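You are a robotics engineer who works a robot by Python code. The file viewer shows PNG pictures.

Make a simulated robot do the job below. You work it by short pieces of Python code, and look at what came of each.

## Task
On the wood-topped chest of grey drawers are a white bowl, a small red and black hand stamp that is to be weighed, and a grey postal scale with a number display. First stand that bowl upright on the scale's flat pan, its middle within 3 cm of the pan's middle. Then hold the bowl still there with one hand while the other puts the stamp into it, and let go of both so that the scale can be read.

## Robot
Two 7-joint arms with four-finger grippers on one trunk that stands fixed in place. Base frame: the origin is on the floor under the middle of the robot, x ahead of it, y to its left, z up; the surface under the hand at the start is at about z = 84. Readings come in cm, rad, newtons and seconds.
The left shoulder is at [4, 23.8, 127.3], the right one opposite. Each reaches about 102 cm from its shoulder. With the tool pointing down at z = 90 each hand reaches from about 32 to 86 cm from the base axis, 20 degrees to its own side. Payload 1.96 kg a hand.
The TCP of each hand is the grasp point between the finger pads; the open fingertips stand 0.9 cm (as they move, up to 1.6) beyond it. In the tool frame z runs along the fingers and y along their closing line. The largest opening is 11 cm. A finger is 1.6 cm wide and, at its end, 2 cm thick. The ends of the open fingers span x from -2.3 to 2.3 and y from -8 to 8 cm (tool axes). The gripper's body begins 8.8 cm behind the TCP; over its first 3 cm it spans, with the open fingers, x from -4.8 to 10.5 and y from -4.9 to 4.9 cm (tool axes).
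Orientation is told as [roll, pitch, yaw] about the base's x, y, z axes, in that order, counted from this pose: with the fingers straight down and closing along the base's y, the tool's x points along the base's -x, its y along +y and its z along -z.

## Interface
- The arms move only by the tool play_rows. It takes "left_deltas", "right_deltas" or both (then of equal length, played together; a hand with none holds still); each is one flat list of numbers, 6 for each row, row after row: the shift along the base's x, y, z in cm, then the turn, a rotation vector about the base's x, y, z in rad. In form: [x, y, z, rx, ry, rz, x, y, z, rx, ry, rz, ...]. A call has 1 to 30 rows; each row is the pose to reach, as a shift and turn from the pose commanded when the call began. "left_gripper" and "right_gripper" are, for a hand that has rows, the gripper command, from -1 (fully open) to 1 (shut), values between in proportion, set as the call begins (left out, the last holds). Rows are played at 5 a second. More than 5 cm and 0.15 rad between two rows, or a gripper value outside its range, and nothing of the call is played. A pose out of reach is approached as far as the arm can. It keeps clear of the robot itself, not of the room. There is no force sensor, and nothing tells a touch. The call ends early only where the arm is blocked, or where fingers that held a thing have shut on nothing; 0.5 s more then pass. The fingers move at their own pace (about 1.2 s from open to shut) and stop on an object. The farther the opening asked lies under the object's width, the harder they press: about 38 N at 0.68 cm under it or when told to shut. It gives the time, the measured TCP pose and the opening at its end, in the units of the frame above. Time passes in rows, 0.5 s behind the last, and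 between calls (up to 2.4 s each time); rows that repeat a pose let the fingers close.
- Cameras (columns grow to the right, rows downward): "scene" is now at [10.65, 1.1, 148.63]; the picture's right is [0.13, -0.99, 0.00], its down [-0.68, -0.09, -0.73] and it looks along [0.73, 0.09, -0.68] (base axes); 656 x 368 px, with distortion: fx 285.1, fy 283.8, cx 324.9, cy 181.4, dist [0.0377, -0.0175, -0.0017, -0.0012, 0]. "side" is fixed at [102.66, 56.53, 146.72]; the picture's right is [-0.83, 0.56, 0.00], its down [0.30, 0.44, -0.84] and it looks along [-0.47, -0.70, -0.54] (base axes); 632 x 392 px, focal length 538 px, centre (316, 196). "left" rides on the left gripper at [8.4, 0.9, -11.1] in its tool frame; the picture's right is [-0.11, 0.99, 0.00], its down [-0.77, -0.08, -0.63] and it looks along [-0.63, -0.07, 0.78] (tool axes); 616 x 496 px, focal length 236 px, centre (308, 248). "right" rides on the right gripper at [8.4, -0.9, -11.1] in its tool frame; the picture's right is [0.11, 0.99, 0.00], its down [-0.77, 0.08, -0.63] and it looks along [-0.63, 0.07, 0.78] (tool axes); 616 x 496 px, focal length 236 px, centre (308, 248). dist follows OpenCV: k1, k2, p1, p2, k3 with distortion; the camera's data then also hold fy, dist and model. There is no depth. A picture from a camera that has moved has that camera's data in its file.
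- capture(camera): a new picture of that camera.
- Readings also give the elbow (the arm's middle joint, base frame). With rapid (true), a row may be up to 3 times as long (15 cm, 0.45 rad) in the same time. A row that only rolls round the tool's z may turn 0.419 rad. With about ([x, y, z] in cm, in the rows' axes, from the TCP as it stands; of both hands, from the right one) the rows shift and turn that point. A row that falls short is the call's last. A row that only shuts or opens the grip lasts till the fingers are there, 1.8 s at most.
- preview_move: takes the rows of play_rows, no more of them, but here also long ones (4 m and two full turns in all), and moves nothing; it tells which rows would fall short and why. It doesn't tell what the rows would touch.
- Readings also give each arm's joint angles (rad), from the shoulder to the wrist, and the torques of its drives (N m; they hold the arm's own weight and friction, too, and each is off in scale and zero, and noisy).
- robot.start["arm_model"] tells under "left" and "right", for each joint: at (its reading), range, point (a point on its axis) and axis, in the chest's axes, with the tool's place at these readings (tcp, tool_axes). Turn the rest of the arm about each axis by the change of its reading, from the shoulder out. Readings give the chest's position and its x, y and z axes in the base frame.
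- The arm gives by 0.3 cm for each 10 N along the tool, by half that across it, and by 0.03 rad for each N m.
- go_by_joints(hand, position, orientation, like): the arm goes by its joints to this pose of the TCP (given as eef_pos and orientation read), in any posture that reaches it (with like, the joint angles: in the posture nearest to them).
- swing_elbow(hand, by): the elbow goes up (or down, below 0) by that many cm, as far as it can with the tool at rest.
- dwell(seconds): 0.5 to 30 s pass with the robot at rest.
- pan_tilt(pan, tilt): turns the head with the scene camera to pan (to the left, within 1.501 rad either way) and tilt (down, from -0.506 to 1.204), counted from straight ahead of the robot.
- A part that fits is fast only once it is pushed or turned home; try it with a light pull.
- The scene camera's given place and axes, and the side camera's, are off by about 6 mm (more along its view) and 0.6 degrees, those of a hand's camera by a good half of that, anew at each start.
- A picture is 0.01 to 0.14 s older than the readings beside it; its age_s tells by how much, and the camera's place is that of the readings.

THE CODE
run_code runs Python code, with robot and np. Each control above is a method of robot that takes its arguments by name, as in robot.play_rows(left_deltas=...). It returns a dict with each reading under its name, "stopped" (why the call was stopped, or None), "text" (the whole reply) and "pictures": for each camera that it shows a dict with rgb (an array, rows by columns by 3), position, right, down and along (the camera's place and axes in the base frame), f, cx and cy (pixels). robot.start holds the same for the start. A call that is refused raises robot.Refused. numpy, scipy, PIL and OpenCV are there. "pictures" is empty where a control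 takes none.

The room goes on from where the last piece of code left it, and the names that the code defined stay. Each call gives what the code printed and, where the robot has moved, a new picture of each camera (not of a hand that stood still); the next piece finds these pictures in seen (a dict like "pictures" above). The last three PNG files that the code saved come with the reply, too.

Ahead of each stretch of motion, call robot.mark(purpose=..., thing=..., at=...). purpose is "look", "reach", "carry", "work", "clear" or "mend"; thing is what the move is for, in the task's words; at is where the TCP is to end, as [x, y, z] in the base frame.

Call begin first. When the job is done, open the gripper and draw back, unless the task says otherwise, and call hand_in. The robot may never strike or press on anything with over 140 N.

Request:
begin()

```text
The code runs in /workdir/runs/start0.
time_s: 0.0
left_eef_pos: [48.73, 20.41, 115.06]
left_orientation: [-0.001, 0.001, 0.002]
left_finger_gap: 11.0
left_joint angles: [1.923, 0.775, -1.733, 2.089, -1.894, 1.845, -2.436]
left_joint torques: [18.12, -4.21, 12.48, -2.68, -0.31, 0.15, -0.31]
left_elbow: [36.08, 52.51, 138.55]
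right_eef_pos: [48.54, -20.45, 111.92]
right_orientation: [0.003, 0.001, -0.003]
right_finger_gap: 11.0
right_joint angles: [1.7, 0.789, -1.524, 2.108, -2.091, 2.014, -2.482]
right_joint torques: [17.81, 0.69, 9.12, -3.58, -0.09, 0.37, 0.0]
right_elbow: [37.29, -52.77, 131.93]
chest position: [0.04, 0.06, 127.33]
chest axes: [[1.0, 0.0, 0.0], [0.0, 1.0, 0.0], [0.0, 0.0, 1.0]]
head pan, tilt: [0.126, 0.749]
at 0 s; pictures: scene, right, left, side
```

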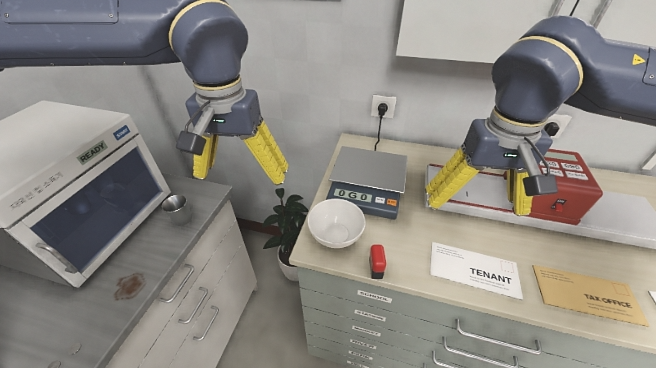

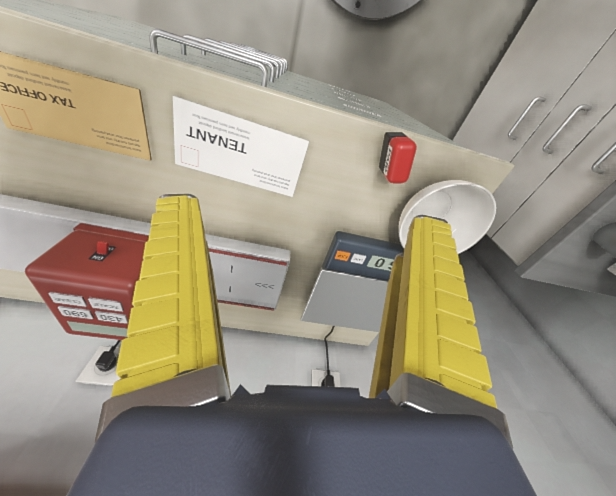

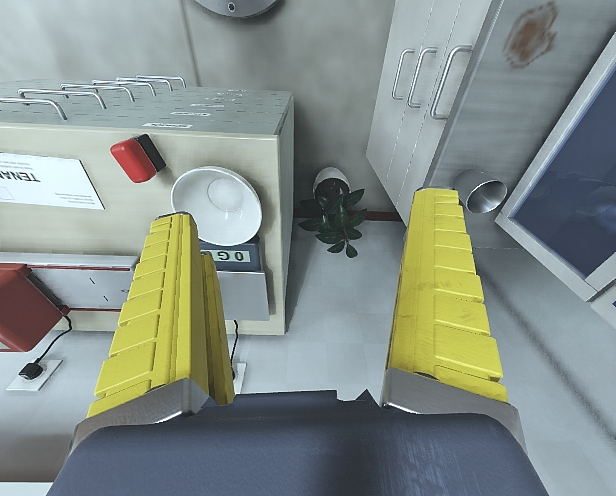

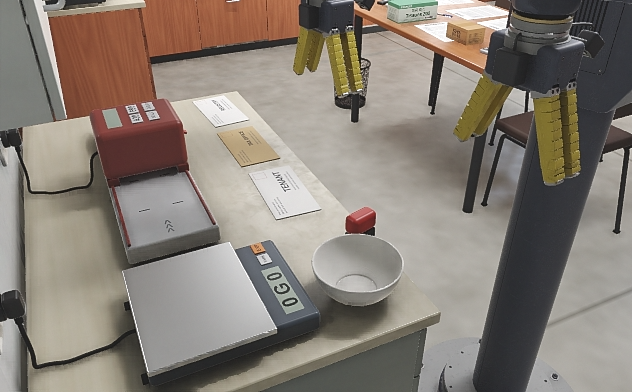

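```python
from PIL import Image
import cv2
S=robot.start
print(S.keys())
P=S['pictures']
for k,v in P.items():
    print(k,{a:b for a,b in v.items() if a!='rgb'})
print(S['arm_model'])
def crop(p,box,sc,name):
    im=Image.fromarray(p['rgb']).crop(box)
    im=im.resize((im.width*sc,im.height*sc),Image.BICUBIC)
    im.save(name)
crop(P['scene'],(290,130,440,300),6,'a.png')
crop(P['side'],(290,190,430,320),7,'b.png')
crop(P['left'],(95,120,295,340),5,'c.png')
```

```text
dict_keys(['stopped', 'text', 'time_s', 'left_eef_pos', 'left_orientation', 'left_finger_gap', 'left_joint angles', 'left_joint torques', 'left_elbow', 'right_eef_pos', 'right_orientation', 'right_finger_gap', 'right_joint angles', 'right_joint torques', 'right_elbow', 'chest position', 'chest axes', 'head pan, tilt', 'pictures', 'arm_model'])
scene {'position': array([ 10.65,   1.1 , 148.63]), 'right': array([ 0.126, -0.992,  0.   ]), 'down': array([-0.6752, -0.0858, -0.7327]), 'along': array([ 0.7268,  0.0923, -0.6806]), 'f': 285.1, 'cx': 324.9, 'cy': 181.4, 'fy': 283.8, 'dist': array([ 0.0377, -0.0175, -0.0017, -0.0012,  0.    ]), 'model': 'radial', 'age_s': 0.043}
right {'position': array([ 40.14, -21.26, 122.92]), 'right': array([-1.048e-01,  9.945e-01,  4.000e-04]), 'down': array([0.7726, 0.0811, 0.6297]), 'along': array([ 0.6261,  0.0664, -0.7769]), 'f': 236.0, 'cx': 308.0, 'cy': 248.0, 'age_s': 0.05}
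left {'position': array([ 40.23,  21.22, 125.97]), 'right': array([ 1.054e-01,  9.945e-01, -7.000e-04]), 'down': array([ 0.7723, -0.0815,  0.6301]), 'along': array([ 0.6265, -0.067 , -0.7766]), 'f': 236.0, 'cx': 308.0, 'cy': 248.0, 'age_s': 0.045}
side {'position': array([102.66,  56.53, 146.72]), 'right': array([-0.8292,  0.559 ,  0.    ]), 'down': array([ 0.2996,  0.4445, -0.8442]), 'along': array([-0.4719, -0.7   , -0.536 ]), 'f': 538.5, 'cx': 316.0, 'cy': 196.0, 'age_s': 0.061}
{'left': {'at': [1.92265, 0.77528, -1.73381, 2.08881, -1.89421, 1.84394, -2.43648], 'range': [[-1.15192, 2.96706], [-0.40143, 2.56563], [-2.56563, 2.56563], [0.03491, 2.51327], [-2.86234, 2.86234], [-2.86234, 2.86234], [-3.00197, 3.00197]], 'point': [[4.0, 16.11, 0.0], [4.0, 23.83, 0.0], [12.9, 33.12, 3.27], [36.0, 52.47, 11.17], [42.16, 42.79, 11.5], [48.7, 20.4, 10.39], [48.69, 20.39, 4.89]], 'axis': [[0.0, -1.0, 0.0], [-0.3446, 0.0, 0.9388], [-0.6704, -0.7, -0.2461], [0.2334, 0.1159, -0.9654], [-0.28, 0.9588, 0.0474], [0.5603, 0.6605, 0.4998], [0.0001, 0.0005, 1.0]], 'slides': [False, False, False, False, False, False, False], 'tcp': [48.69, 20.39, -12.39], 'tool_axes': [[-1.0, -0.0015, 0.0001], [-0.0015, 1.0, -0.0005], [-0.0001, -0.0005, -1.0]]}, 'right': {'at': [1.69908, 0.78871, -1.5235, 2.10801, -2.09003, 2.01359, -2.48116], 'range': [[-1.15192, 2.96706], [-0.40143, 2.56563], [-2.56563, 2.56563], [0.03491, 2.51327], [-2.86234, 2.86234], [-2.86234, 2.86234], [-3.00197, 3.00197]], 'point': [[4.0, -16.11, 0.0], [4.0, -23.83, 0.0], [13.28, -33.25, 1.2], [37.24, -52.9, 4.45], [43.05, -43.08, 5.73], [48.68, -20.47, 7.41], [48.67, -20.47, 1.91]], 'axis': [[0.0, -1.0, 0.0], [0.128, 0.0, -0.9918], [0.699, -0.7094, 0.0902], [-0.1611, -0.0333, 0.9864], [0.2408, 0.9679, 0.072], [-0.5299, 0.6857, -0.499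], [-0.0007, 0.0012, -1.0]], 'slides': [False, False, False, False, False, False, False], 'tcp': [48.66, -20.45, -15.38], 'tool_axes': [[-1.0, 0.0024, 0.0007], [0.0024, 1.0, 0.0011], [-0.0007, 0.0012, -1.0]]}}
at 0 s; pictures: a.png, b.png, c.png
```

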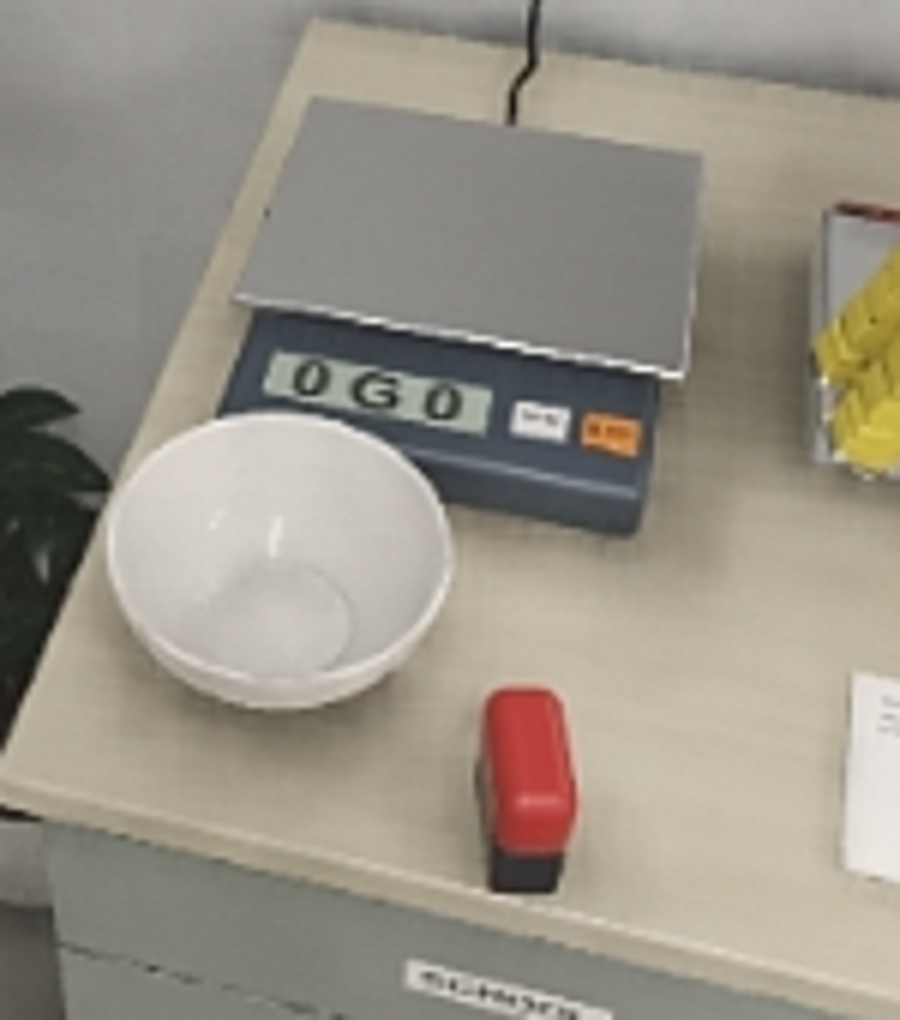

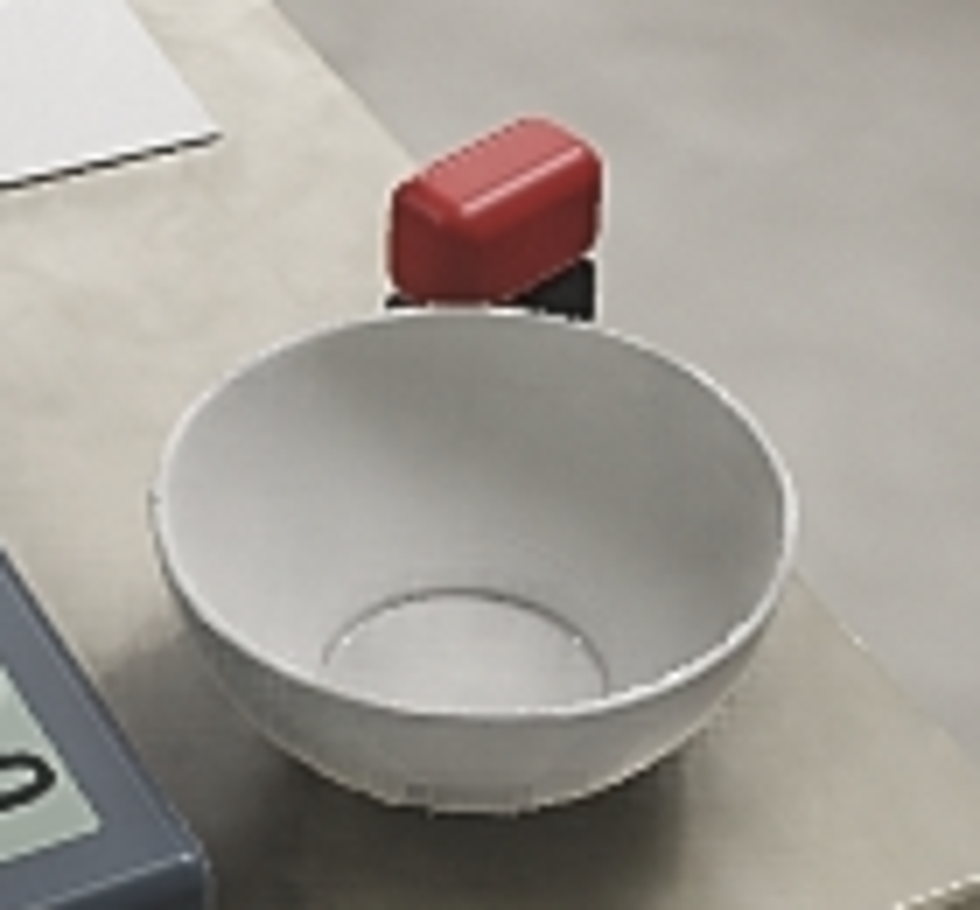

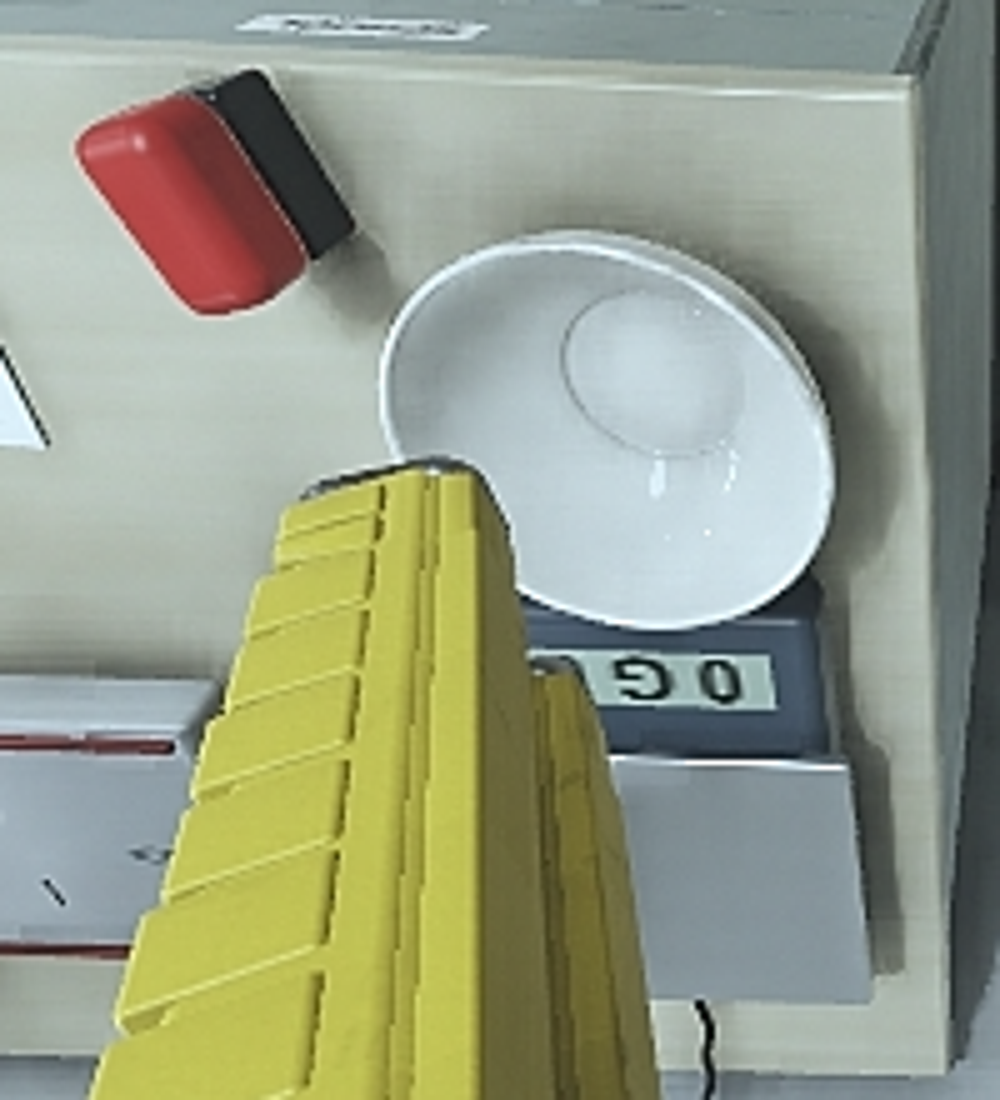

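```python
def ray(p,u,v):
    fy=p.get('fy',p['f'])
    if 'dist' in p:
        K=np.array([[p['f'],0,p['cx']],[0,fy,p['cy']],[0,0,1.]])
        x,y=cv2.undistortPoints(np.array([[[u,v]]],float),K,np.array(p['dist']))[0,0]
    else:
        x=(u-p['cx'])/p['f']; y=(v-p['cy'])/fy
    d=x*np.array(p['right'])+y*np.array(p['down'])+np.array(p['along'])
    return np.array(p['position'],float),d/np.linalg.norm(d)
def proj(p,X):
    X=np.atleast_2d(X)-p['position']
    c=np.stack([X@p['right'],X@p['down'],X@p['along']],1)
    x=c[:,0]/c[:,2]; y=c[:,1]/c[:,2]
    if 'dist' in p:
        k1,k2,p1,p2,k3=p['dist']; r2=x*x+y*y; s=1+k1*r2+k2*r2**2+k3*r2**3
        x,y=x*s+2*p1*x*y+p2*(r2+2*x*x), y*s+p1*(r2+2*y*y)+2*p2*x*y
    return np.stack([p['cx']+p['f']*x,p['cy']+p.get('fy',p['f'])*y],1)
def onz(p,u,v,z):
    o,d=ray(p,u,v); return o+d*(z-o[2])/d[2]
def tri(obs):
    A=np.zeros((3,3));b=np.zeros(3)
    rs=[ray(*o) for o in obs]
    for o,d in rs:
        M=np.eye(3)-np.outer(d,d);A+=M;b+=M@o
    X=np.linalg.solve(A,b)
    return X.round(2),[round(float(np.linalg.norm(np.cross(X-o,d))),2) for o,d in rs]
crop(P['side'],(110,225,335,392),5,'a.png')
crop(P['right'],(290,115,520,345),5,'b.png')
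crop(P['right'],(365,120,435,195),12,'c.png')
```

```text
at 0 s; pictures: a.png, b.png, c.png
```

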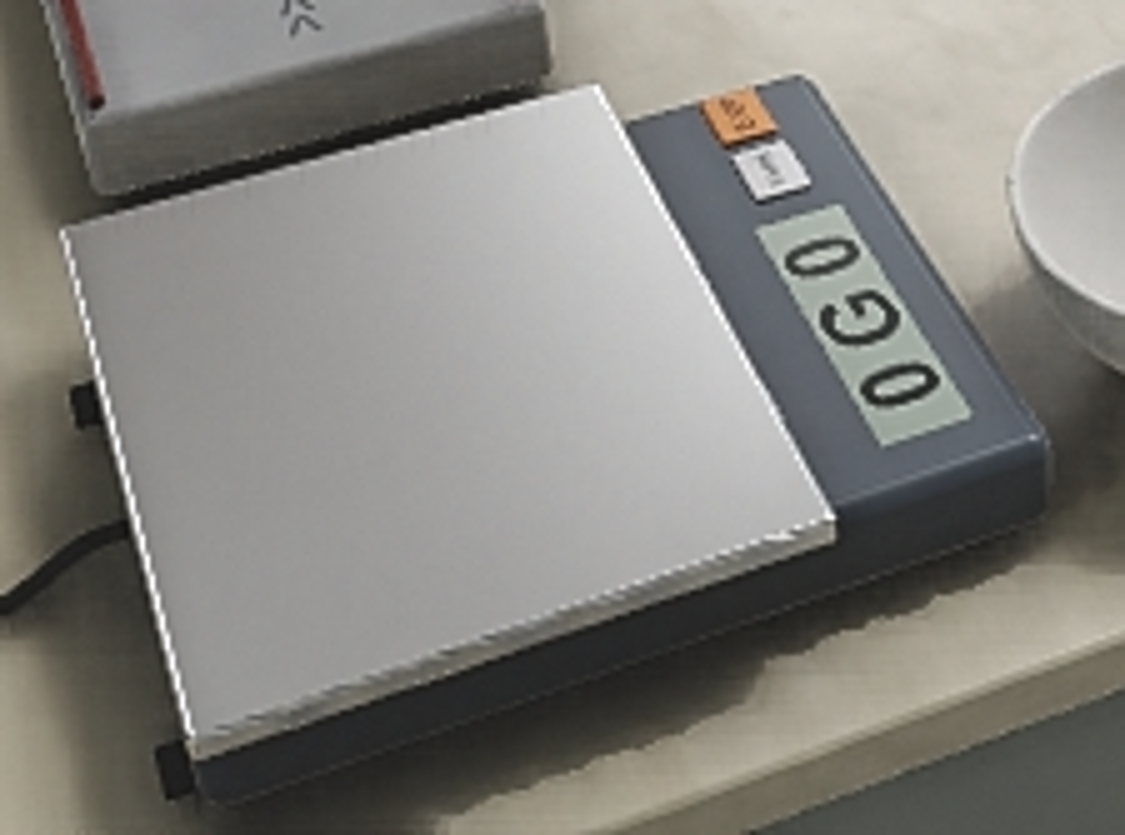

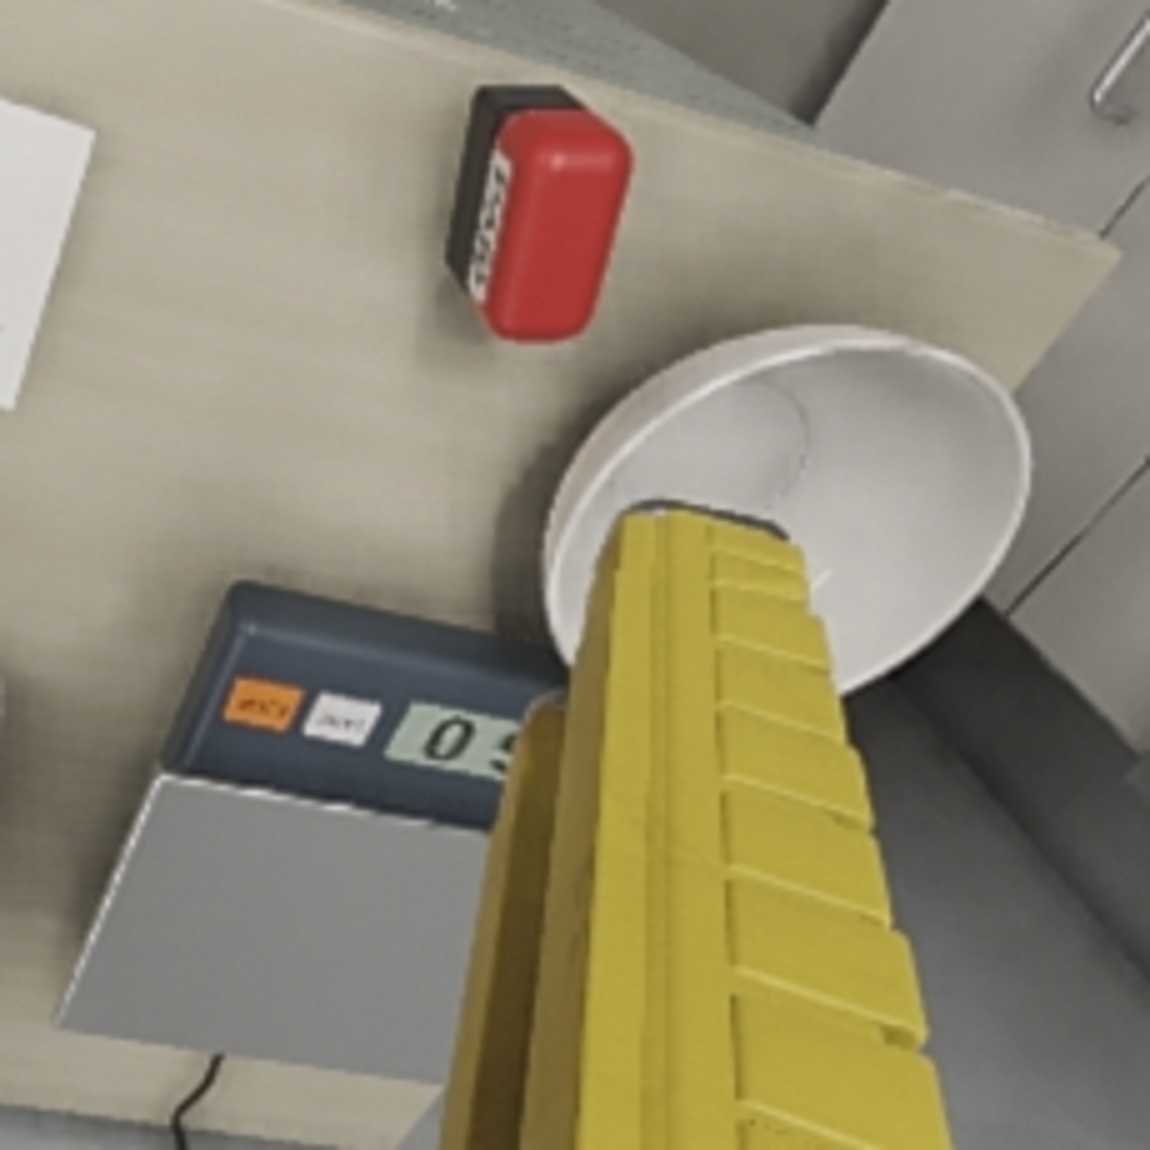

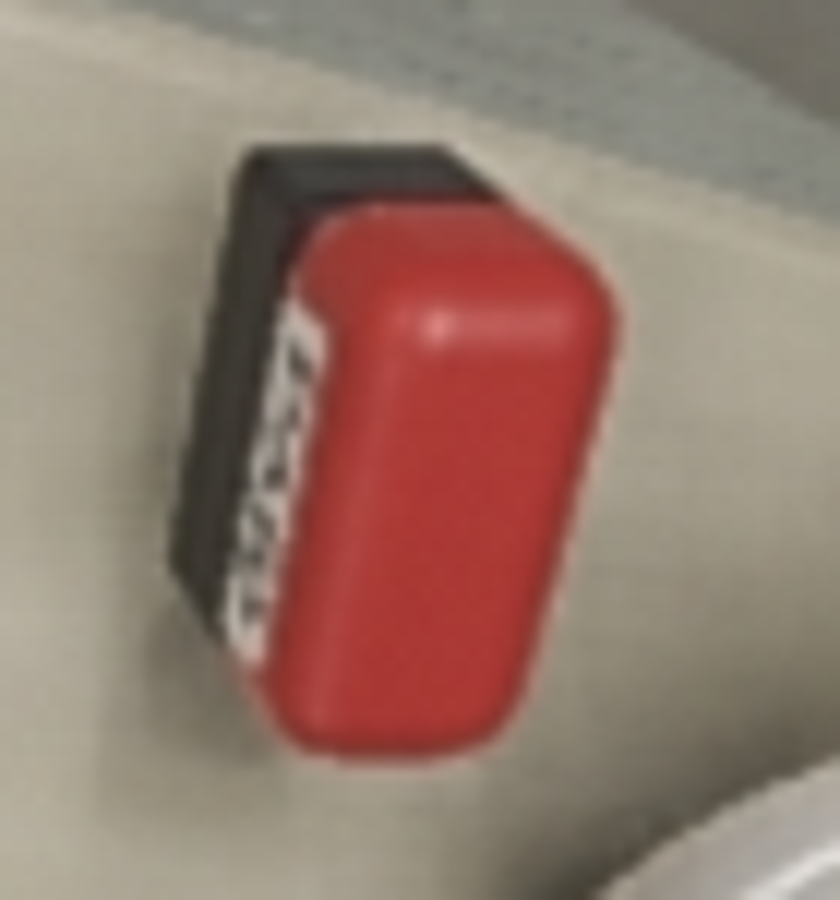

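```python
sc=lambda X,Y:(P['scene'],290+X/6,130+Y/6)
sd=lambda X,Y:(P['side'],110+X/5,225+Y/5)
sb=lambda X,Y:(P['side'],290+X/7,190+Y/7)
lf=lambda X,Y:(P['left'],95+X/5,120+Y/5)
rt=lambda X,Y:(P['right'],290+X/5,115+Y/5)
pan={'nearL':[sc(233,296),sd(833,517),lf(848,766)],
'nearR':[sc(685,373),sd(598,86),rt(162,776)],
'farL':[sc(312,97),sd(195,738),lf(871,1002)],
'farR':[sc(703,155),sd(62,232),rt(56,1026)]}
for k,o in pan.items(): print(k,tri(o))
print('table corner',tri([sc(0,778),(P['side'],440,312),lf(912,97),rt(1120,256)]))
print('orange',tri([sc(612,434),sd(738,117),rt(263,704)]))
print('white',tri([sc(540,419),sd(772,171),rt(342,719)]))
from scipy.optimize import least_squares
rim={'scene':[sc(*q) for q in [(109,545),(135,470),(200,423),(275,412),(360,432),(425,485),(451,555),(425,620),(360,665),(280,678),(200,660),(135,610)]],
'side':[sb(*q) for q in [(158,510),(190,425),(280,350),(450,310),(620,338),(740,415),(791,520),(750,625),(650,692),(500,717),(330,690),(210,612)]],
'left':[lf(*q) for q in [(384,390),(410,310),(480,258),(560,243),(660,265),(760,335),(820,420),(831,490),(800,570),(740,615),(660,627),(560,605)]],
'right':[rt(*q) for q in [(550,590),(580,510),(660,420),(760,362),(870,340),(960,362),(1015,420),(1026,480),(990,575),(920,648),(860,686)]]}
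def fit(keys):
    def res(x):
        r=[]
        for k in keys:
            for o in rim[k]:
                q=onz(*o,x[2]); r.append(np.hypot(*(q[:2]-x[:2]))-x[3])
        return r
    s=least_squares(res,[52,3,90,7]); return s.x.round(2),np.std(s.fun).round(2)
for ks in [list(rim),['left','right'],['scene','side'],['left','side'],['right','side']]: print(ks,fit(ks))
```

```text
nearL (array([76.22,  7.77, 88.79]), [0.54, 0.41, 0.14])
nearR (array([ 72.91, -14.79,  88.87]), [0.19, 0.09, 0.11])
farL (array([94.17,  5.11, 88.78]), [0.51, 0.39, 0.17])
farR (array([ 90.98, -17.38,  88.75]), [0.39, 0.26, 0.25])
table corner (array([50.25, 14.89, 83.41]), [0.7, 0.32, 0.25, 0.51])
orange (array([ 69.24, -11.28,  88.09]), [0.33, 0.15, 0.2])
white (array([69.74, -7.95, 88.09]), [0.37, 0.18, 0.22])
['scene', 'side', 'left', 'right'] (array([58.87,  3.74, 90.64,  7.34]), np.float64(0.28))
['left', 'right'] (array([59.24,  3.59, 90.51,  7.38]), np.float64(0.09))
['scene', 'side'] (array([58.61,  3.88, 90.65,  7.38]), np.float64(0.22))
['left', 'side'] (array([58.96,  3.83, 90.9 ,  7.32]), np.float64(0.07))
['right', 'side'] (array([58.96,  3.58, 90.7 ,  7.29]), np.float64(0.17))
at 0 s; pictures: none, as the robot has not moved
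```

```python
crop(P['side'],(430,0,632,200),5,'a.png')
crop(P['scene'],(150,0,330,200),5,'b.png')
crop(P['scene'],(380,0,656,230),4,'c.png')
print('cab',tri([(P['scene'],396,55),(P['side'],66,119)]))
print('env corners',tri([(P['scene'],432,242),(P['side'],276,219),(P['right'],293,196.5),(P['left'],104.6,209)]),tri([(P['scene'],430.5,275),(P['side'],321,209),(P['right'],309,141),(P['left'],79,160)]))
print('table far corner',tri([sc(313,20),lf(947,1072)]))
```

```text
cab (array([ 94.43,  -8.09, 120.36]), [0.12, 0.12])
env corners (array([ 59.45, -21.86,  84.41]), [0.34, 0.19, 0.21, 0.08]) (array([ 49.8 , -20.07,  84.24]), [0.51, 0.16, 0.35, 0.18])
table far corner (array([107.8 ,   6.46,  84.91]), [0.02, 0.02])
at 0 s; pictures: a.png, b.png, c.png
```

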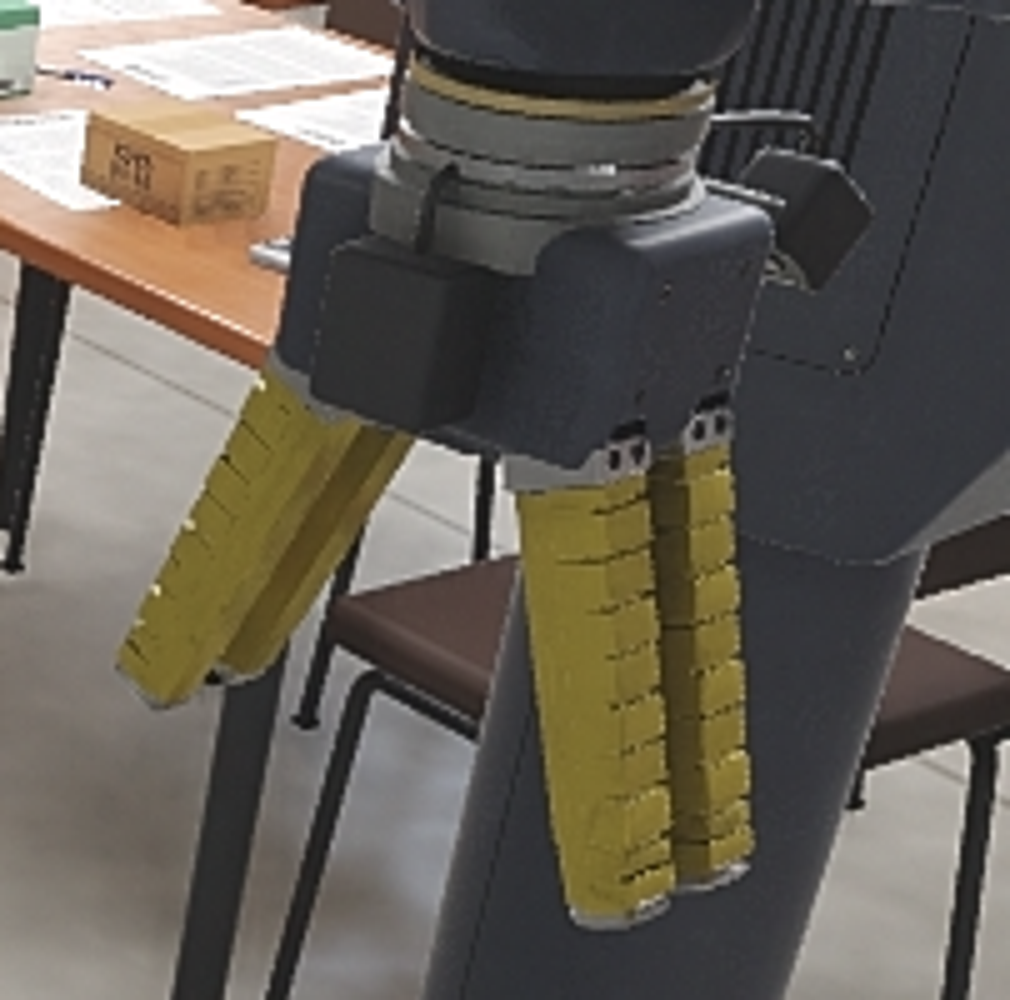

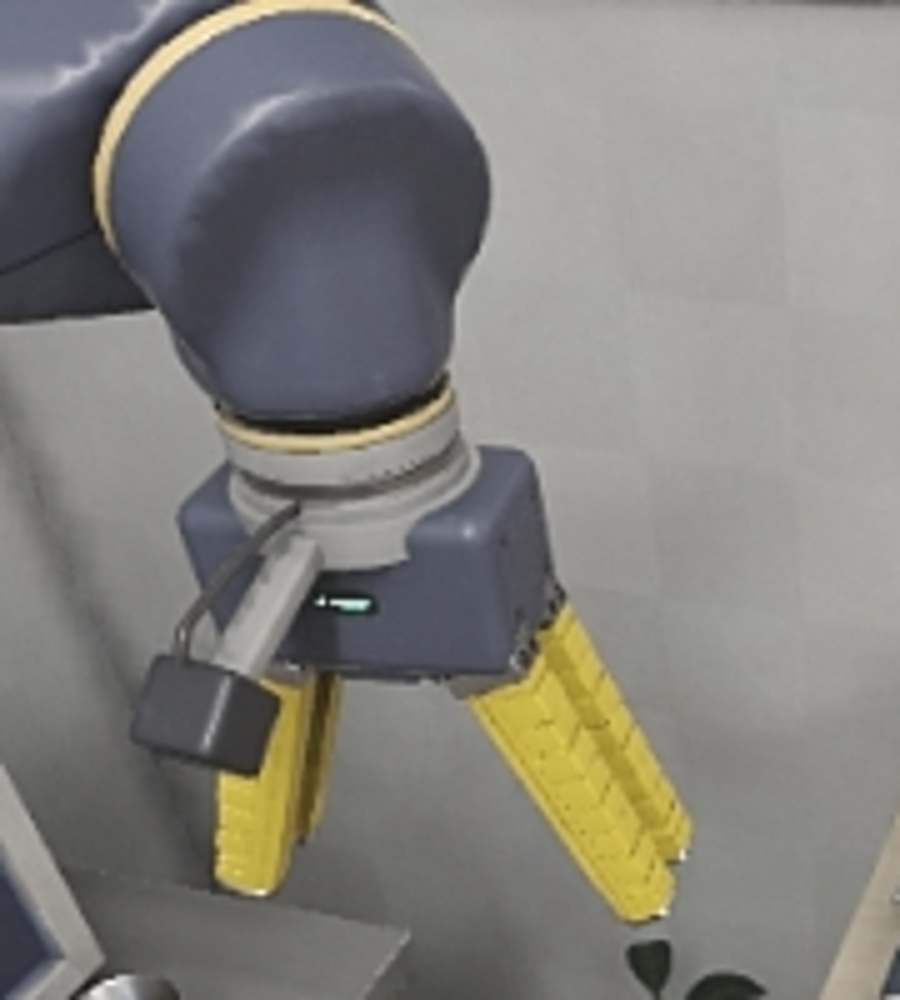

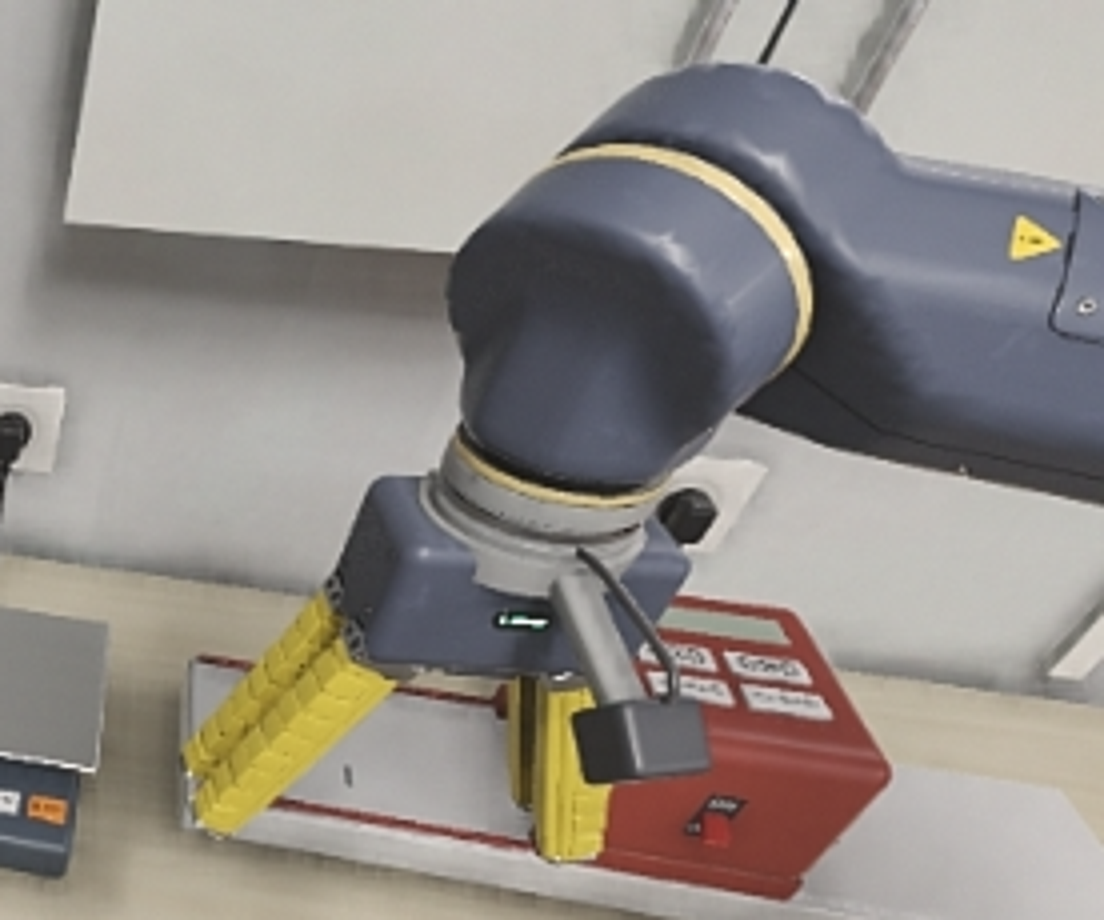

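```python
from scipy.spatial.transform import Rotation as Rot
def adj(p,x):
    q=dict(p);R=Rot.from_rotvec(x[3:]).as_matrix()
    B=np.stack([p['right'],p['down'],p['along']],1)
    q['position']=p['position']+B@x[:3]
    B2=B@R
    q['right'],q['down'],q['along']=B2.T
    return q
names=['scene','side','left','right']
nm=lambda p:[k for k in names if P[k] is p][0]
pts=list(pan.values())+[[sc(612,434),sd(738,117),rt(263,704)],[sc(540,419),sd(772,171),rt(342,719)],
 [(P['scene'],432,242),(P['side'],276,219),(P['right'],293,196.5),(P['left'],104.6,209)],[(P['scene'],430.5,275),(P['side'],321,209),(P['right'],309,141),(P['left'],79,160)],
 [sc(272,352),sd(884,446),lf(777,711)],[sc(262,394),sd(972,417),lf(773,655)],[sc(491,386),sd(755,228),rt(385,760)],[sc(486,435),sd(841,204),rt(411,702)]]
X0=np.array([tri(o)[0] for o in pts])
def res(x):
    cams={k:adj(P[k],x[6*i:6*i+6]) for i,k in enumerate(names)}
    r=[]
    for i,k in enumerate(names):
        s=1 if i<2 else .55
        r+=list(x[6*i:6*i+3]/(np.array([.35,.35,.6])*s))+list(x[6*i+3:6*i+6]/(0.006*s))
    b=x[24:28];X=x[28:].reshape(-1,3)
    for o,Xi in zip(pts,X):
        for p,u,v in o: r+=list((proj(cams[nm(p)],Xi)[0]-[u,v])/0.5)
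    for k in rim:
        for p,u,v in rim[k]:
            q=onz(cams[k],u,v,b[2]); r.append((np.hypot(*(q[:2]-b[:2]))-b[3])/0.12)
    return r
s=least_squares(res,np.r_[np.zeros(24),59,3.7,90.6,7.35,X0.ravel()])
CAL={k:s.x[6*i:6*i+6] for i,k in enumerate(names)}
C={k:adj(P[k],CAL[k]) for k in names}
print({k:v.round(3) for k,v in CAL.items()},np.std(s.fun));print(s.x[24:28].round(2));XX=s.x[28:].reshape(-1,3);print(XX.round(2));print('pan',XX[:4].mean(0))
bowl=s.x[24:28].copy();panc=XX[:4].mean(0)
# stamp red cap silhouettes
boxes={'scene':(365,240,392,282),'side':(340,202,382,232),'left':(105,128,170,190),'right':(375,128,422,190)}
def redpts(p,box,up=6):
    im=np.array(Image.fromarray(p['rgb']).crop(box).resize(((box[2]-box[0])*up,(box[3]-box[1])*up),Image.BICUBIC)).astype(float)
    m=((im[...,0]-im[...,1])>0.36*im[...,0]+5).astype(np.uint8)
    c=max(cv2.findContours(m,cv2.RETR_EXTERNAL,cv2.CHAIN_APPROX_NONE)[0],key=cv2.contourArea)[:,0]
    return (c+.5)/up+box[:2]
RP={k:redpts(P[k],boxes[k]) for k in names}
sph=Rot.random(150,random_state=0).apply([0,0,1])
def capmodel(x):
    cx,cy,yaw,L,W,z0,z1,r=x
    cs=np.array([[a*(L/2-r),b*(W/2-r),z] for a in(-1,1) for b in(-1,1) for z in (z0+r,z1-r)])
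    Q=(cs[:,None]+r*sph[None]).reshape(-1,3)
    return Rot.from_euler('z',yaw).apply(Q)+[cx,cy,0]
ang=np.linspace(0,2*np.pi,36,endpoint=False);D=np.stack([np.cos(ang),np.sin(ang)],1)
def rs(x):
    Q=capmodel(x);r=[]
    for k in names:
        d=D if k!='side' else D[D[:,1]<0.1]
        r+=list((proj(C[k],Q)@d.T).max(0)-(RP[k]@d.T).max(0))
    return r
s2=least_squares(rs,[50,-7,0,5.5,2.8,87,90,.6]);print('stamp',s2.x.round(2),np.degrees(s2.x[2]),np.std(s2.fun))
stamp=s2.x.copy()
```

```text
{'scene': array([ 0.098, -0.069,  1.062,  0.003,  0.006,  0.003]), 'side': array([-0.033,  0.084, -0.171, -0.001, -0.002, -0.005]), 'left': array([ 0.028, -0.082,  0.089, -0.   , -0.001, -0.001]), 'right': array([-0.024,  0.027, -0.488,  0.001, -0.   , -0.001])} 0.5534236631925327
[59.06  3.72 90.63  7.36]
[[ 76.54   7.51  88.61]
 [ 73.2  -14.87  88.7 ]
 [ 94.57   4.8   88.48]
 [ 91.32 -17.56  88.55]
 [ 69.5  -11.34  87.98]
 [ 69.98  -8.02  88.01]
 [ 59.65 -22.    84.22]
 [ 49.96 -20.15  84.15]
 [ 73.45   5.12  87.86]
 [ 70.52   5.52  87.73]
 [ 71.94  -5.71  88.03]
 [ 68.83  -5.43  87.85]]
pan [83.90637268 -5.02862693 88.58367403]
stamp [50.   -7.02  0.13  5.73  2.81 87.08 90.49  0.7 ] 7.315511013361571 0.530693513604769
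at 0 s; pictures: none, as the robot has not moved
```

```python
cv=lambda o:(C[nm(o[0])],o[1],o[2])
bot=[lf(*q) for q in [(564,360),(580,315),(620,291),(580,405),(620,440),(680,456),(730,430)]]+[sb(*q) for q in [(325,665),(365,615),(450,591),(530,603),(590,650),(607,690)]]+[sc(*q) for q in [(300,567),(338,592),(351,622),(335,660)]]+[rt(*q) for q in [(765,381),(800,400),(808,440),(790,485)]]
def rb(x): return [np.hypot(*(onz(*cv(o),x[2])[:2]-x[:2]))-x[3] for o in bot]
s3=least_squares(rb,[59,3.7,85,3]);print('inner bottom',s3.x.round(2),np.std(s3.fun))
sil=[sb(*q) for q in [(175,600),(200,655),(240,715),(290,762),(350,795),(410,808),(470,815),(540,808),(620,778),(690,725),(745,660),(780,590)]]+[sc(*q) for q in [(160,660),(210,694),(270,710),(330,700),(385,668)]]+[rt(*q) for q in [(600,425),(680,362),(760,333),(830,325)]]+[lf(*q) for q in [(590,231),(680,255),(760,315)]]
for z in np.arange(84,90.7,.5):
    print(z,round(min(np.hypot(*(onz(*cv(o),z)[:2]-bowl[:2])) for o in sil),2))
# fingers in the tool frame: points on the plane tool x=-2.3 (side view of left hand)
tcp=np.array(S['left_eef_pos'])
def onx(p,u,v,x):
    o,d=ray(p,u,v); return o+d*(x-o[0])/d[0]
for n,q in dict(Rtip_out=(118,672),Rtip_in=(165,708),Rbase_out=(262,378),Rbase_in=(345,422),Ltip_in=(575,915),Ltip_out=(630,920),Lbase_in=(518,492),Lbase_out=(603,487)).items():
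    print(n,(onx(C['side'],430+q[0]/5,q[1]/5,tcp[0]+2.3)-tcp).round(2))
for n,q in dict(tin=(417,191),tout=(457,191),bin=(388,368),bout=(507,404),tin2=(188,214),tout2=(152,222),bin2=(190,378),bout2=(87,416)).items():
    print(n,(onx(C['left'],q[0],q[1],tcp[0]-2.3)-tcp).round(2))
```

```text
inner bottom [58.9   3.64 84.84  3.39] 0.054075157153968406
84.0 3.49
84.5 4.01
85.0 4.53
85.5 5.03
86.0 5.46
86.5 5.72
87.0 5.96
87.5 6.2
88.0 6.44
88.5 6.69
89.0 6.93
89.5 7.18
90.0 7.29
90.5 7.39
Rtip_out [ 2.3  -7.82 -0.1 ]
Rtip_in [ 2.3  -6.07 -0.43]
Rbase_out [ 2.3  -4.81  9.  ]
Rbase_in [ 2.3  -2.21  8.71]
Ltip_in [ 2.3   6.64 -0.43]
Ltip_out [2.3  7.96 0.11]
Lbase_in [2.3  2.69 8.63]
Lbase_out [2.3  4.68 9.42]
tin [-2.3   6.05 -1.01]
tout [-2.3   7.93 -0.59]
bin [-2.3   2.18  8.1 ]
bout [-2.3   4.47  8.96]
tin2 [-2.3  -6.71 -0.85]
tout2 [-2.3  -8.58 -0.32]
bin2 [-2.3  -2.95  8.13]
bout2 [-2.3  -5.25  8.91]
at 0 s; pictures: none, as the robot has not moved
```

```python
zs=np.arange(84.5,90.7,1.0)
print(zs)
for o in sil: print(nm(o[0]),[round(float(np.hypot(*(onz(*cv(o),z)[:2]-bowl[:2]))),2) for z in zs])
def overlay(p,box,scl,curves,name):
    im=np.array(Image.fromarray(p['rgb']).crop(box).resize(((box[2]-box[0])*scl,(box[3]-box[1])*scl),Image.BICUBIC))
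    for Q,col in curves:
        for u in (proj(p,Q)-box[:2])*scl: cv2.circle(im,(int(u[0]),int(u[1])),1,col,-1)
    Image.fromarray(im).save(name)
th=np.linspace(0,2*np.pi,120)
circ=lambda c,r,z:np.stack([c[0]+r*np.cos(th),c[1]+r*np.sin(th),z+0*th],1)
overlay(C['side'],(305,225,410,315),10,[(circ(bowl,r,z),(255,0,0)) for r,z in [(7.5,90.6),(7.0,88.6),(5.9,86.6),(3.5,84)]],'a.png')
```

```text
[84.5 85.5 86.5 87.5 88.5 89.5 90.5]
side [7.78, 7.33, 7.04, 6.94, 7.03, 7.3, 7.73]
side [6.49, 6.34, 6.39, 6.62, 7.03, 7.59, 8.26]
side [5.41, 5.67, 6.11, 6.7, 7.41, 8.2, 9.05]
side [4.78, 5.39, 6.14, 6.96, 7.85, 8.77, 9.72]
side [4.39, 5.27, 6.2, 7.16, 8.15, 9.14, 10.15]
side [4.05, 5.06, 6.08, 7.11, 8.14, 9.17, 10.2]
side [4.01, 5.05, 6.08, 7.12, 8.16, 9.2, 10.24]
side [4.09, 5.03, 5.99, 6.99, 7.99, 9.01, 10.03]
side [4.5, 5.1, 5.84, 6.67, 7.55, 8.48, 9.44]
side [5.49, 5.59, 5.9, 6.39, 7.01, 7.75, 8.56]
side [7.14, 6.79, 6.62, 6.65, 6.87, 7.26, 7.8]
side [9.12, 8.45, 7.9, 7.5, 7.27, 7.24, 7.39]
scene [5.59, 5.86, 6.21, 6.62, 7.08, 7.57, 8.1]
scene [4.88, 5.45, 6.04, 6.65, 7.27, 7.91, 8.55]
scene [4.73, 5.41, 6.08, 6.76, 7.44, 8.11, 8.79]
scene [4.79, 5.37, 5.96, 6.58, 7.21, 7.85, 8.49]
scene [5.45, 5.71, 6.04, 6.44, 6.89, 7.38, 7.91]
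right [4.64, 5.27, 5.93, 6.59, 7.26, 7.93, 8.61]
right [4.59, 5.25, 5.92, 6.6, 7.28, 7.97, 8.66]
right [5.08, 5.52, 6.02, 6.56, 7.14, 7.74, 8.36]
right [5.92, 6.08, 6.32, 6.66, 7.06, 7.52, 8.03]
left [5.72, 6.0, 6.31, 6.65, 7.01, 7.4, 7.81]
left [4.97, 5.44, 5.92, 6.41, 6.9, 7.39, 7.88]
left [4.78, 5.25, 5.72, 6.2, 6.69, 7.18, 7.67]
at 0 s; pictures: a.png
```

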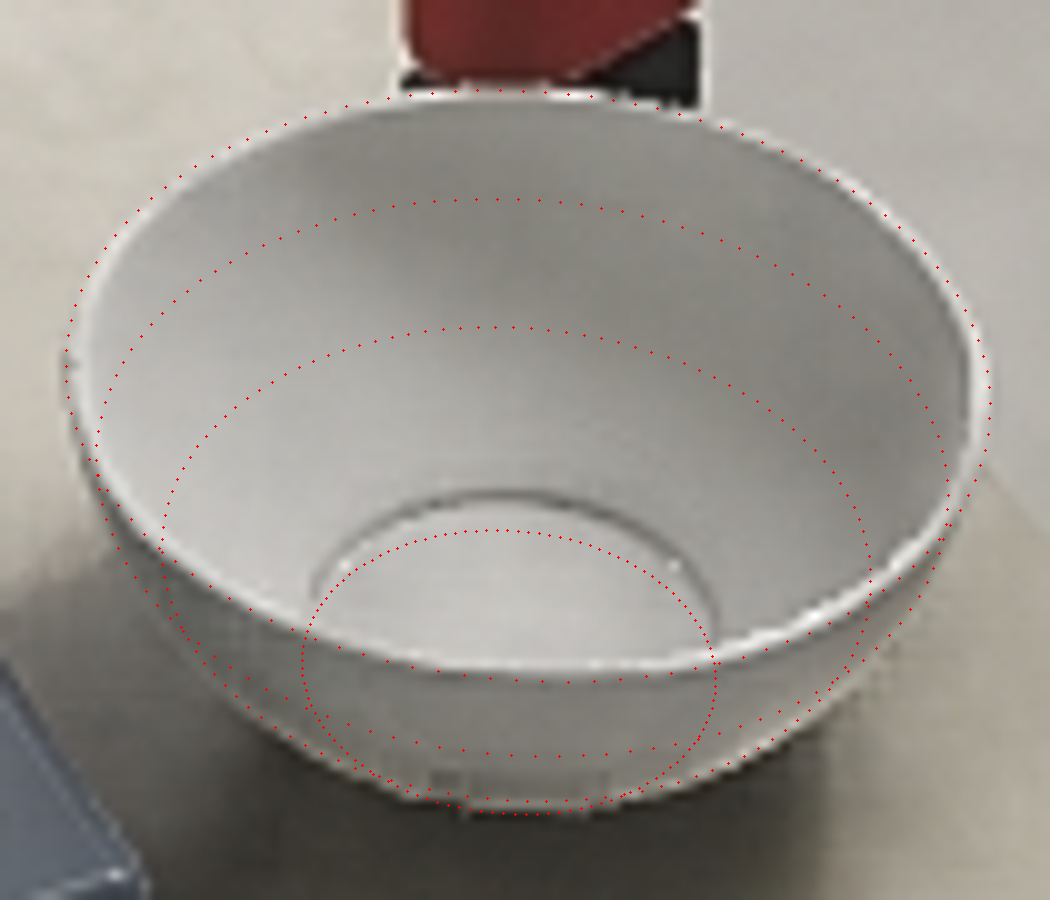

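```python
from scipy.spatial.transform import Slerp
from scipy.interpolate import CubicSpline, PchipInterpolator
R0=Rot.from_matrix(np.diag([-1.,1,-1]))
E=lambda ax,d:Rot.from_euler(ax,d,degrees=True)
cmd={h:(np.array(S[h+'_eef_pos'],float),Rot.from_euler('xyz',S[h+'_orientation'])) for h in('left','right')}
def rows(h,poses):
    p0,r0=cmd[h]
    return [float(v) for p,r in poses for v in np.r_[np.array(p)-p0,(r*r0.inv()).as_rotvec()]]
tz=lambda r:r.apply([0,0,-1.])
def leftpose(c,zrim,az,tilt=24,side=18,depth=2.55,rmid=6.35):
    r=E('z',az-90)*E('x',-tilt)*E('y',-side)
    a=np.radians(az)
    tip=np.array([c[0]+rmid*np.cos(a),c[1]+rmid*np.sin(a),zrim-depth])
    return tip-1.4*tz(r),r
def rightpose(c,ztop,yaw,tilt=30):
    r=E('z',yaw)*E('y',-tilt)
    tip=np.array([c[0],c[1],ztop-2.15])
    return tip-1.5*tz(r)+E('z',yaw).apply([0.2,0,0]),r
up=lambda P_,d:(P_[0]+np.array([0,0,d]),P_[1])
back=lambda P_,d:(P_[0]-d*tz(P_[1]),P_[1])
Lg=leftpose(bowl,90.63,92); Lp=leftpose([83.6,-5.0],95.2,88)
Rg=rightpose(stamp,90.5,7.3); Rp=rightpose([83.6,-5.0],95.9,68)
print(Lg[0],Lp[0],Rg[0],Rp[0])
L=[back(Lg,7),Lg,up(Lg,8),up(Lp,3),Lp,Lp,Lp,Lp]
Rr=[back(Rg,7),back(Rg,7),Rg,Rg,Rg,up(Rg,15),up(Rp,9),Rp]
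try:
    r=robot.preview_move(left_deltas=rows('left',L),right_deltas=rows('right',Rr),left_gripper=1,right_gripper=.5);print(r['text'])
except Exception as e:
    print(e)
    r=robot.preview_move(left_deltas=rows('left',L),right_deltas=rows('right',Rr));print(r['text'])
print(robot.preview_move(left_deltas=rows('left',L))['text'])
print(robot.preview_move(right_deltas=rows('right',Rr))['text'])
```

```text
[58.38666646 10.59092647 89.2963667 ] [83.40815177  1.90246155 93.8663667 ] [49.45477567 -7.09247512 89.64903811] [83.39396637 -5.50995112 95.04903811]
right hand would fall short: row 7, 8 (row 7: joint 7 at its end (1 is at the shoulder); short by 12.3 cm and 0.384 rad; another posture of the arm reaches the last pose)
every row is in reach
right hand would fall short: row 7, 8 (row 7: joint 7 at its end (1 is at the shoulder); short by 11.8 cm and 0.384 rad; another posture of the arm reaches the last pose)
at 0 s; pictures: scene, side
```

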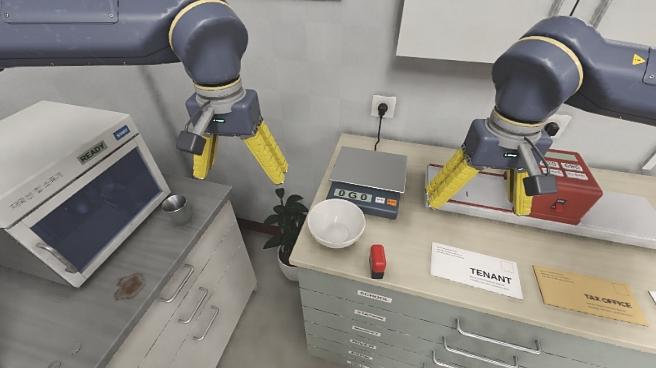

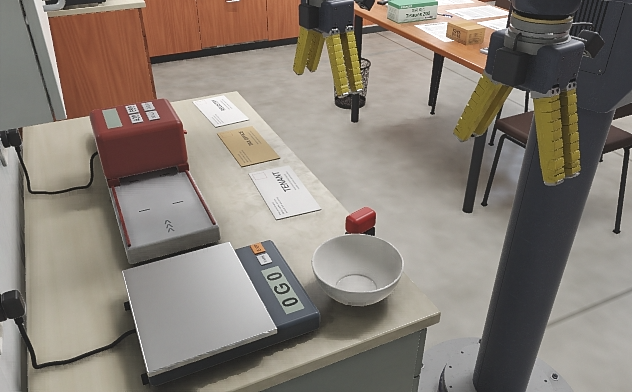

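```python
AM=S['arm_model'];chest=np.array(S['chest position'])
def fk(h,q):
    m=AM[h];R=np.eye(3);t=np.zeros(3);pts=[]
    for i in range(7):
        p=np.array(m['point'][i]);a=np.array(m['axis'][i])
        pts.append(R@p+t+chest)
        Ri=Rot.from_rotvec(a/np.linalg.norm(a)*(q[i]-m['at'][i])).as_matrix()
        t=t+R@(p-Ri@p);R=R@Ri
    return R@np.array(m['tcp'])+t+chest,Rot.from_matrix(R@np.array(m['tool_axes']).T)*R0.inv(),np.array(pts)
def ik(h,pose,q0,ez=None):
    def f(q):
        p,r,pts=fk(h,q)
        return np.r_[p-pose[0],30*(r*pose[1].inv()).as_rotvec(),0.02*(q-q0),0 if ez is None else .2*(pts[3][2]-ez)]
    s=least_squares(f,q0);return s.x,np.linalg.norm(s.fun[:6]),fk(h,s.x)[2][3]
qR=np.array(AM['right']['at']);qL=np.array(AM['left']['at'])
for yaw in (7,20,35,50,68):
    for ez in (108,115,122,130):
        q,e,el=ik('right',rightpose([83.6,-5],95.9,yaw),qR,ez);print(yaw,ez,q.round(2),round(e,2),el.round(0))
for tilt in (25,30,40):
  for yaw in (20,35,45,55):
    Rg=rightpose(stamp,90.5,7.3,tilt); Rp=rightpose([83.6,-5.0],95.9,yaw,tilt)
    Rr=[back(Rg,7),Rg,up(Rg,15),up(Rp,9),Rp]
    print(tilt,yaw,robot.preview_move(right_deltas=rows('right',Rr))['text'][:230])
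```

```text
7 108 [ 1.07  0.1  -0.83  1.08 -3.13  1.66 -3.1 ] 0.0 [ 44. -26. 108.]
7 115 [ 1.27  0.21 -1.31  1.08 -2.69  1.43 -2.78] 0.0 [ 46. -30. 115.]
7 122 [ 1.46  0.22 -1.73  1.08 -2.32  1.18 -2.55] 0.0 [ 48. -30. 122.]
7 130 [ 1.68  0.12 -2.23  1.08 -1.85  0.83 -2.35] 0.0 [ 48. -27. 130.]
20 108 [ 1.07  0.13 -0.81  1.08 -2.98  1.59 -3.33] 0.0 [ 44. -27. 108.]
20 115 [ 1.26  0.24 -1.3   1.08 -2.54  1.33 -3.02] 0.0 [ 46. -31. 115.]
20 122 [ 1.46  0.25 -1.72  1.08 -2.17  1.07 -2.81] 0.0 [ 47. -32. 122.]
20 130 [ 1.68  0.16 -2.23  1.08 -1.67  0.72 -2.66] 0.0 [ 48. -28. 130.]
35 108 [ 1.06  0.13 -0.74  1.03 -2.85  1.57 -3.67] 0.0 [ 44. -28. 108.]
35 115 [ 1.26  0.26 -1.27  1.03 -2.35  1.27 -3.38] 0.0 [ 46. -32. 115.]
35 122 [ 1.46  0.27 -1.72  1.03 -1.93  0.98 -3.21] 0.0 [ 47. -33. 122.]
35 130 [ 1.68  0.18 -2.27  1.03 -1.3   0.63 -3.18] 0.0 [ 48. -29. 130.]
50 108 [ 1.06  0.07 -0.54  0.91 -2.88  1.66 -4.12] 0.0 [ 44. -25. 108.]
50 115 [ 1.26  0.24 -1.2   0.91 -2.2   1.3  -3.8 ] 0.0 [ 46. -31. 115.]
50 122 [ 1.46  0.26 -1.73  0.91 -1.66  0.99 -3.69] 0.0 [ 47. -32. 122.]
50 130 [ 1.69  0.14 -2.38  0.91 -0.8   0.67 -3.85] 0.0 [ 48. -28. 130.]
68 108 [ 1.1  -0.09 -0.05  0.69 -3.27  1.86 -4.77] 0.21 [ 45. -20. 110.]
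68 115 [ 1.25  0.14 -0.99  0.67 -2.23  1.48 -4.4 ] 0.0 [ 47. -27. 115.]
68 122 [ 1.47  0.18 -1.78  0.67 -1.36  1.14 -4.32] 0.0 [ 48. -29. 122.]
68 130 [ 1.7  -0.1  -3.11  0.67  0.33  1.01 -4.86] 0.03 [ 48. -19. 130.]
25 20 every row is in reach
25 35 right hand would fall short: row 4, 5 (row 4: joint 7 at its end (1 is at the shoulder); short by 4.2 cm and 0.07 rad; another posture of the arm reaches the last pose)
25 45 right hand would fall short: row 4, 5 (row 4: joint 7 at its end (1 is at the shoulder); short by 7.6 cm and 0.14 rad; another posture of the arm reaches the last pose)
25 55 right hand would fall short: row 4, 5 (row 4: joint 7 at its end (1 is at the shoulder); short by 10.3 cm and 0.262 rad; another posture of the arm reaches the last pose)
30 20 every row is in reach
30 35 right hand would fall short: row 4, 5 (row 4: joint 7 at its end (1 is at the shoulder); short by 2.2 cm and 0.035 rad; another posture of the arm reaches the last pose)
30 45 right hand would fall short: row 4, 5 (row 4: joint 7 at its end (1 is at the shoulder); short by 5.9 cm and 0.105 rad; another posture of the arm reaches the last pose)
30 55 right hand would fall short: row 4, 5 (row 4: joint 7 at its end (1 is at the shoulder); short by 8.6 cm and 0.227 rad; another posture of the arm reaches the last pose)
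40 20 right hand would fall short: row 1, 2, 3 (row 1: joint 5 at its end (1 is at the shoulder); short by 4.2 cm and 0.14 rad; another posture of the arm reaches the last pose)
40 35 right hand would fall short: row 1, 2, 3 (row 1: joint 5 at its end (1 is at the shoulder); short by 4.2 cm and 0.14 rad; another posture of the arm reaches the last pose)
40 45 right hand would fall short: row 1, 2, 3, 4, 5 (row 1: joint 5 at its end (1 is at the shoulder); short by 4.2 cm and 0.14 rad; another posture of the arm reaches the last pose)
40 55 right hand would fall short: row 1, 2, 3, 4, 5 (row 1: joint 5 at its end (1 is at the shoulder); short by 4.2 cm and 0.14 rad; another posture of the arm reaches the last pose)
at 0 s; pictures: scene, side
```

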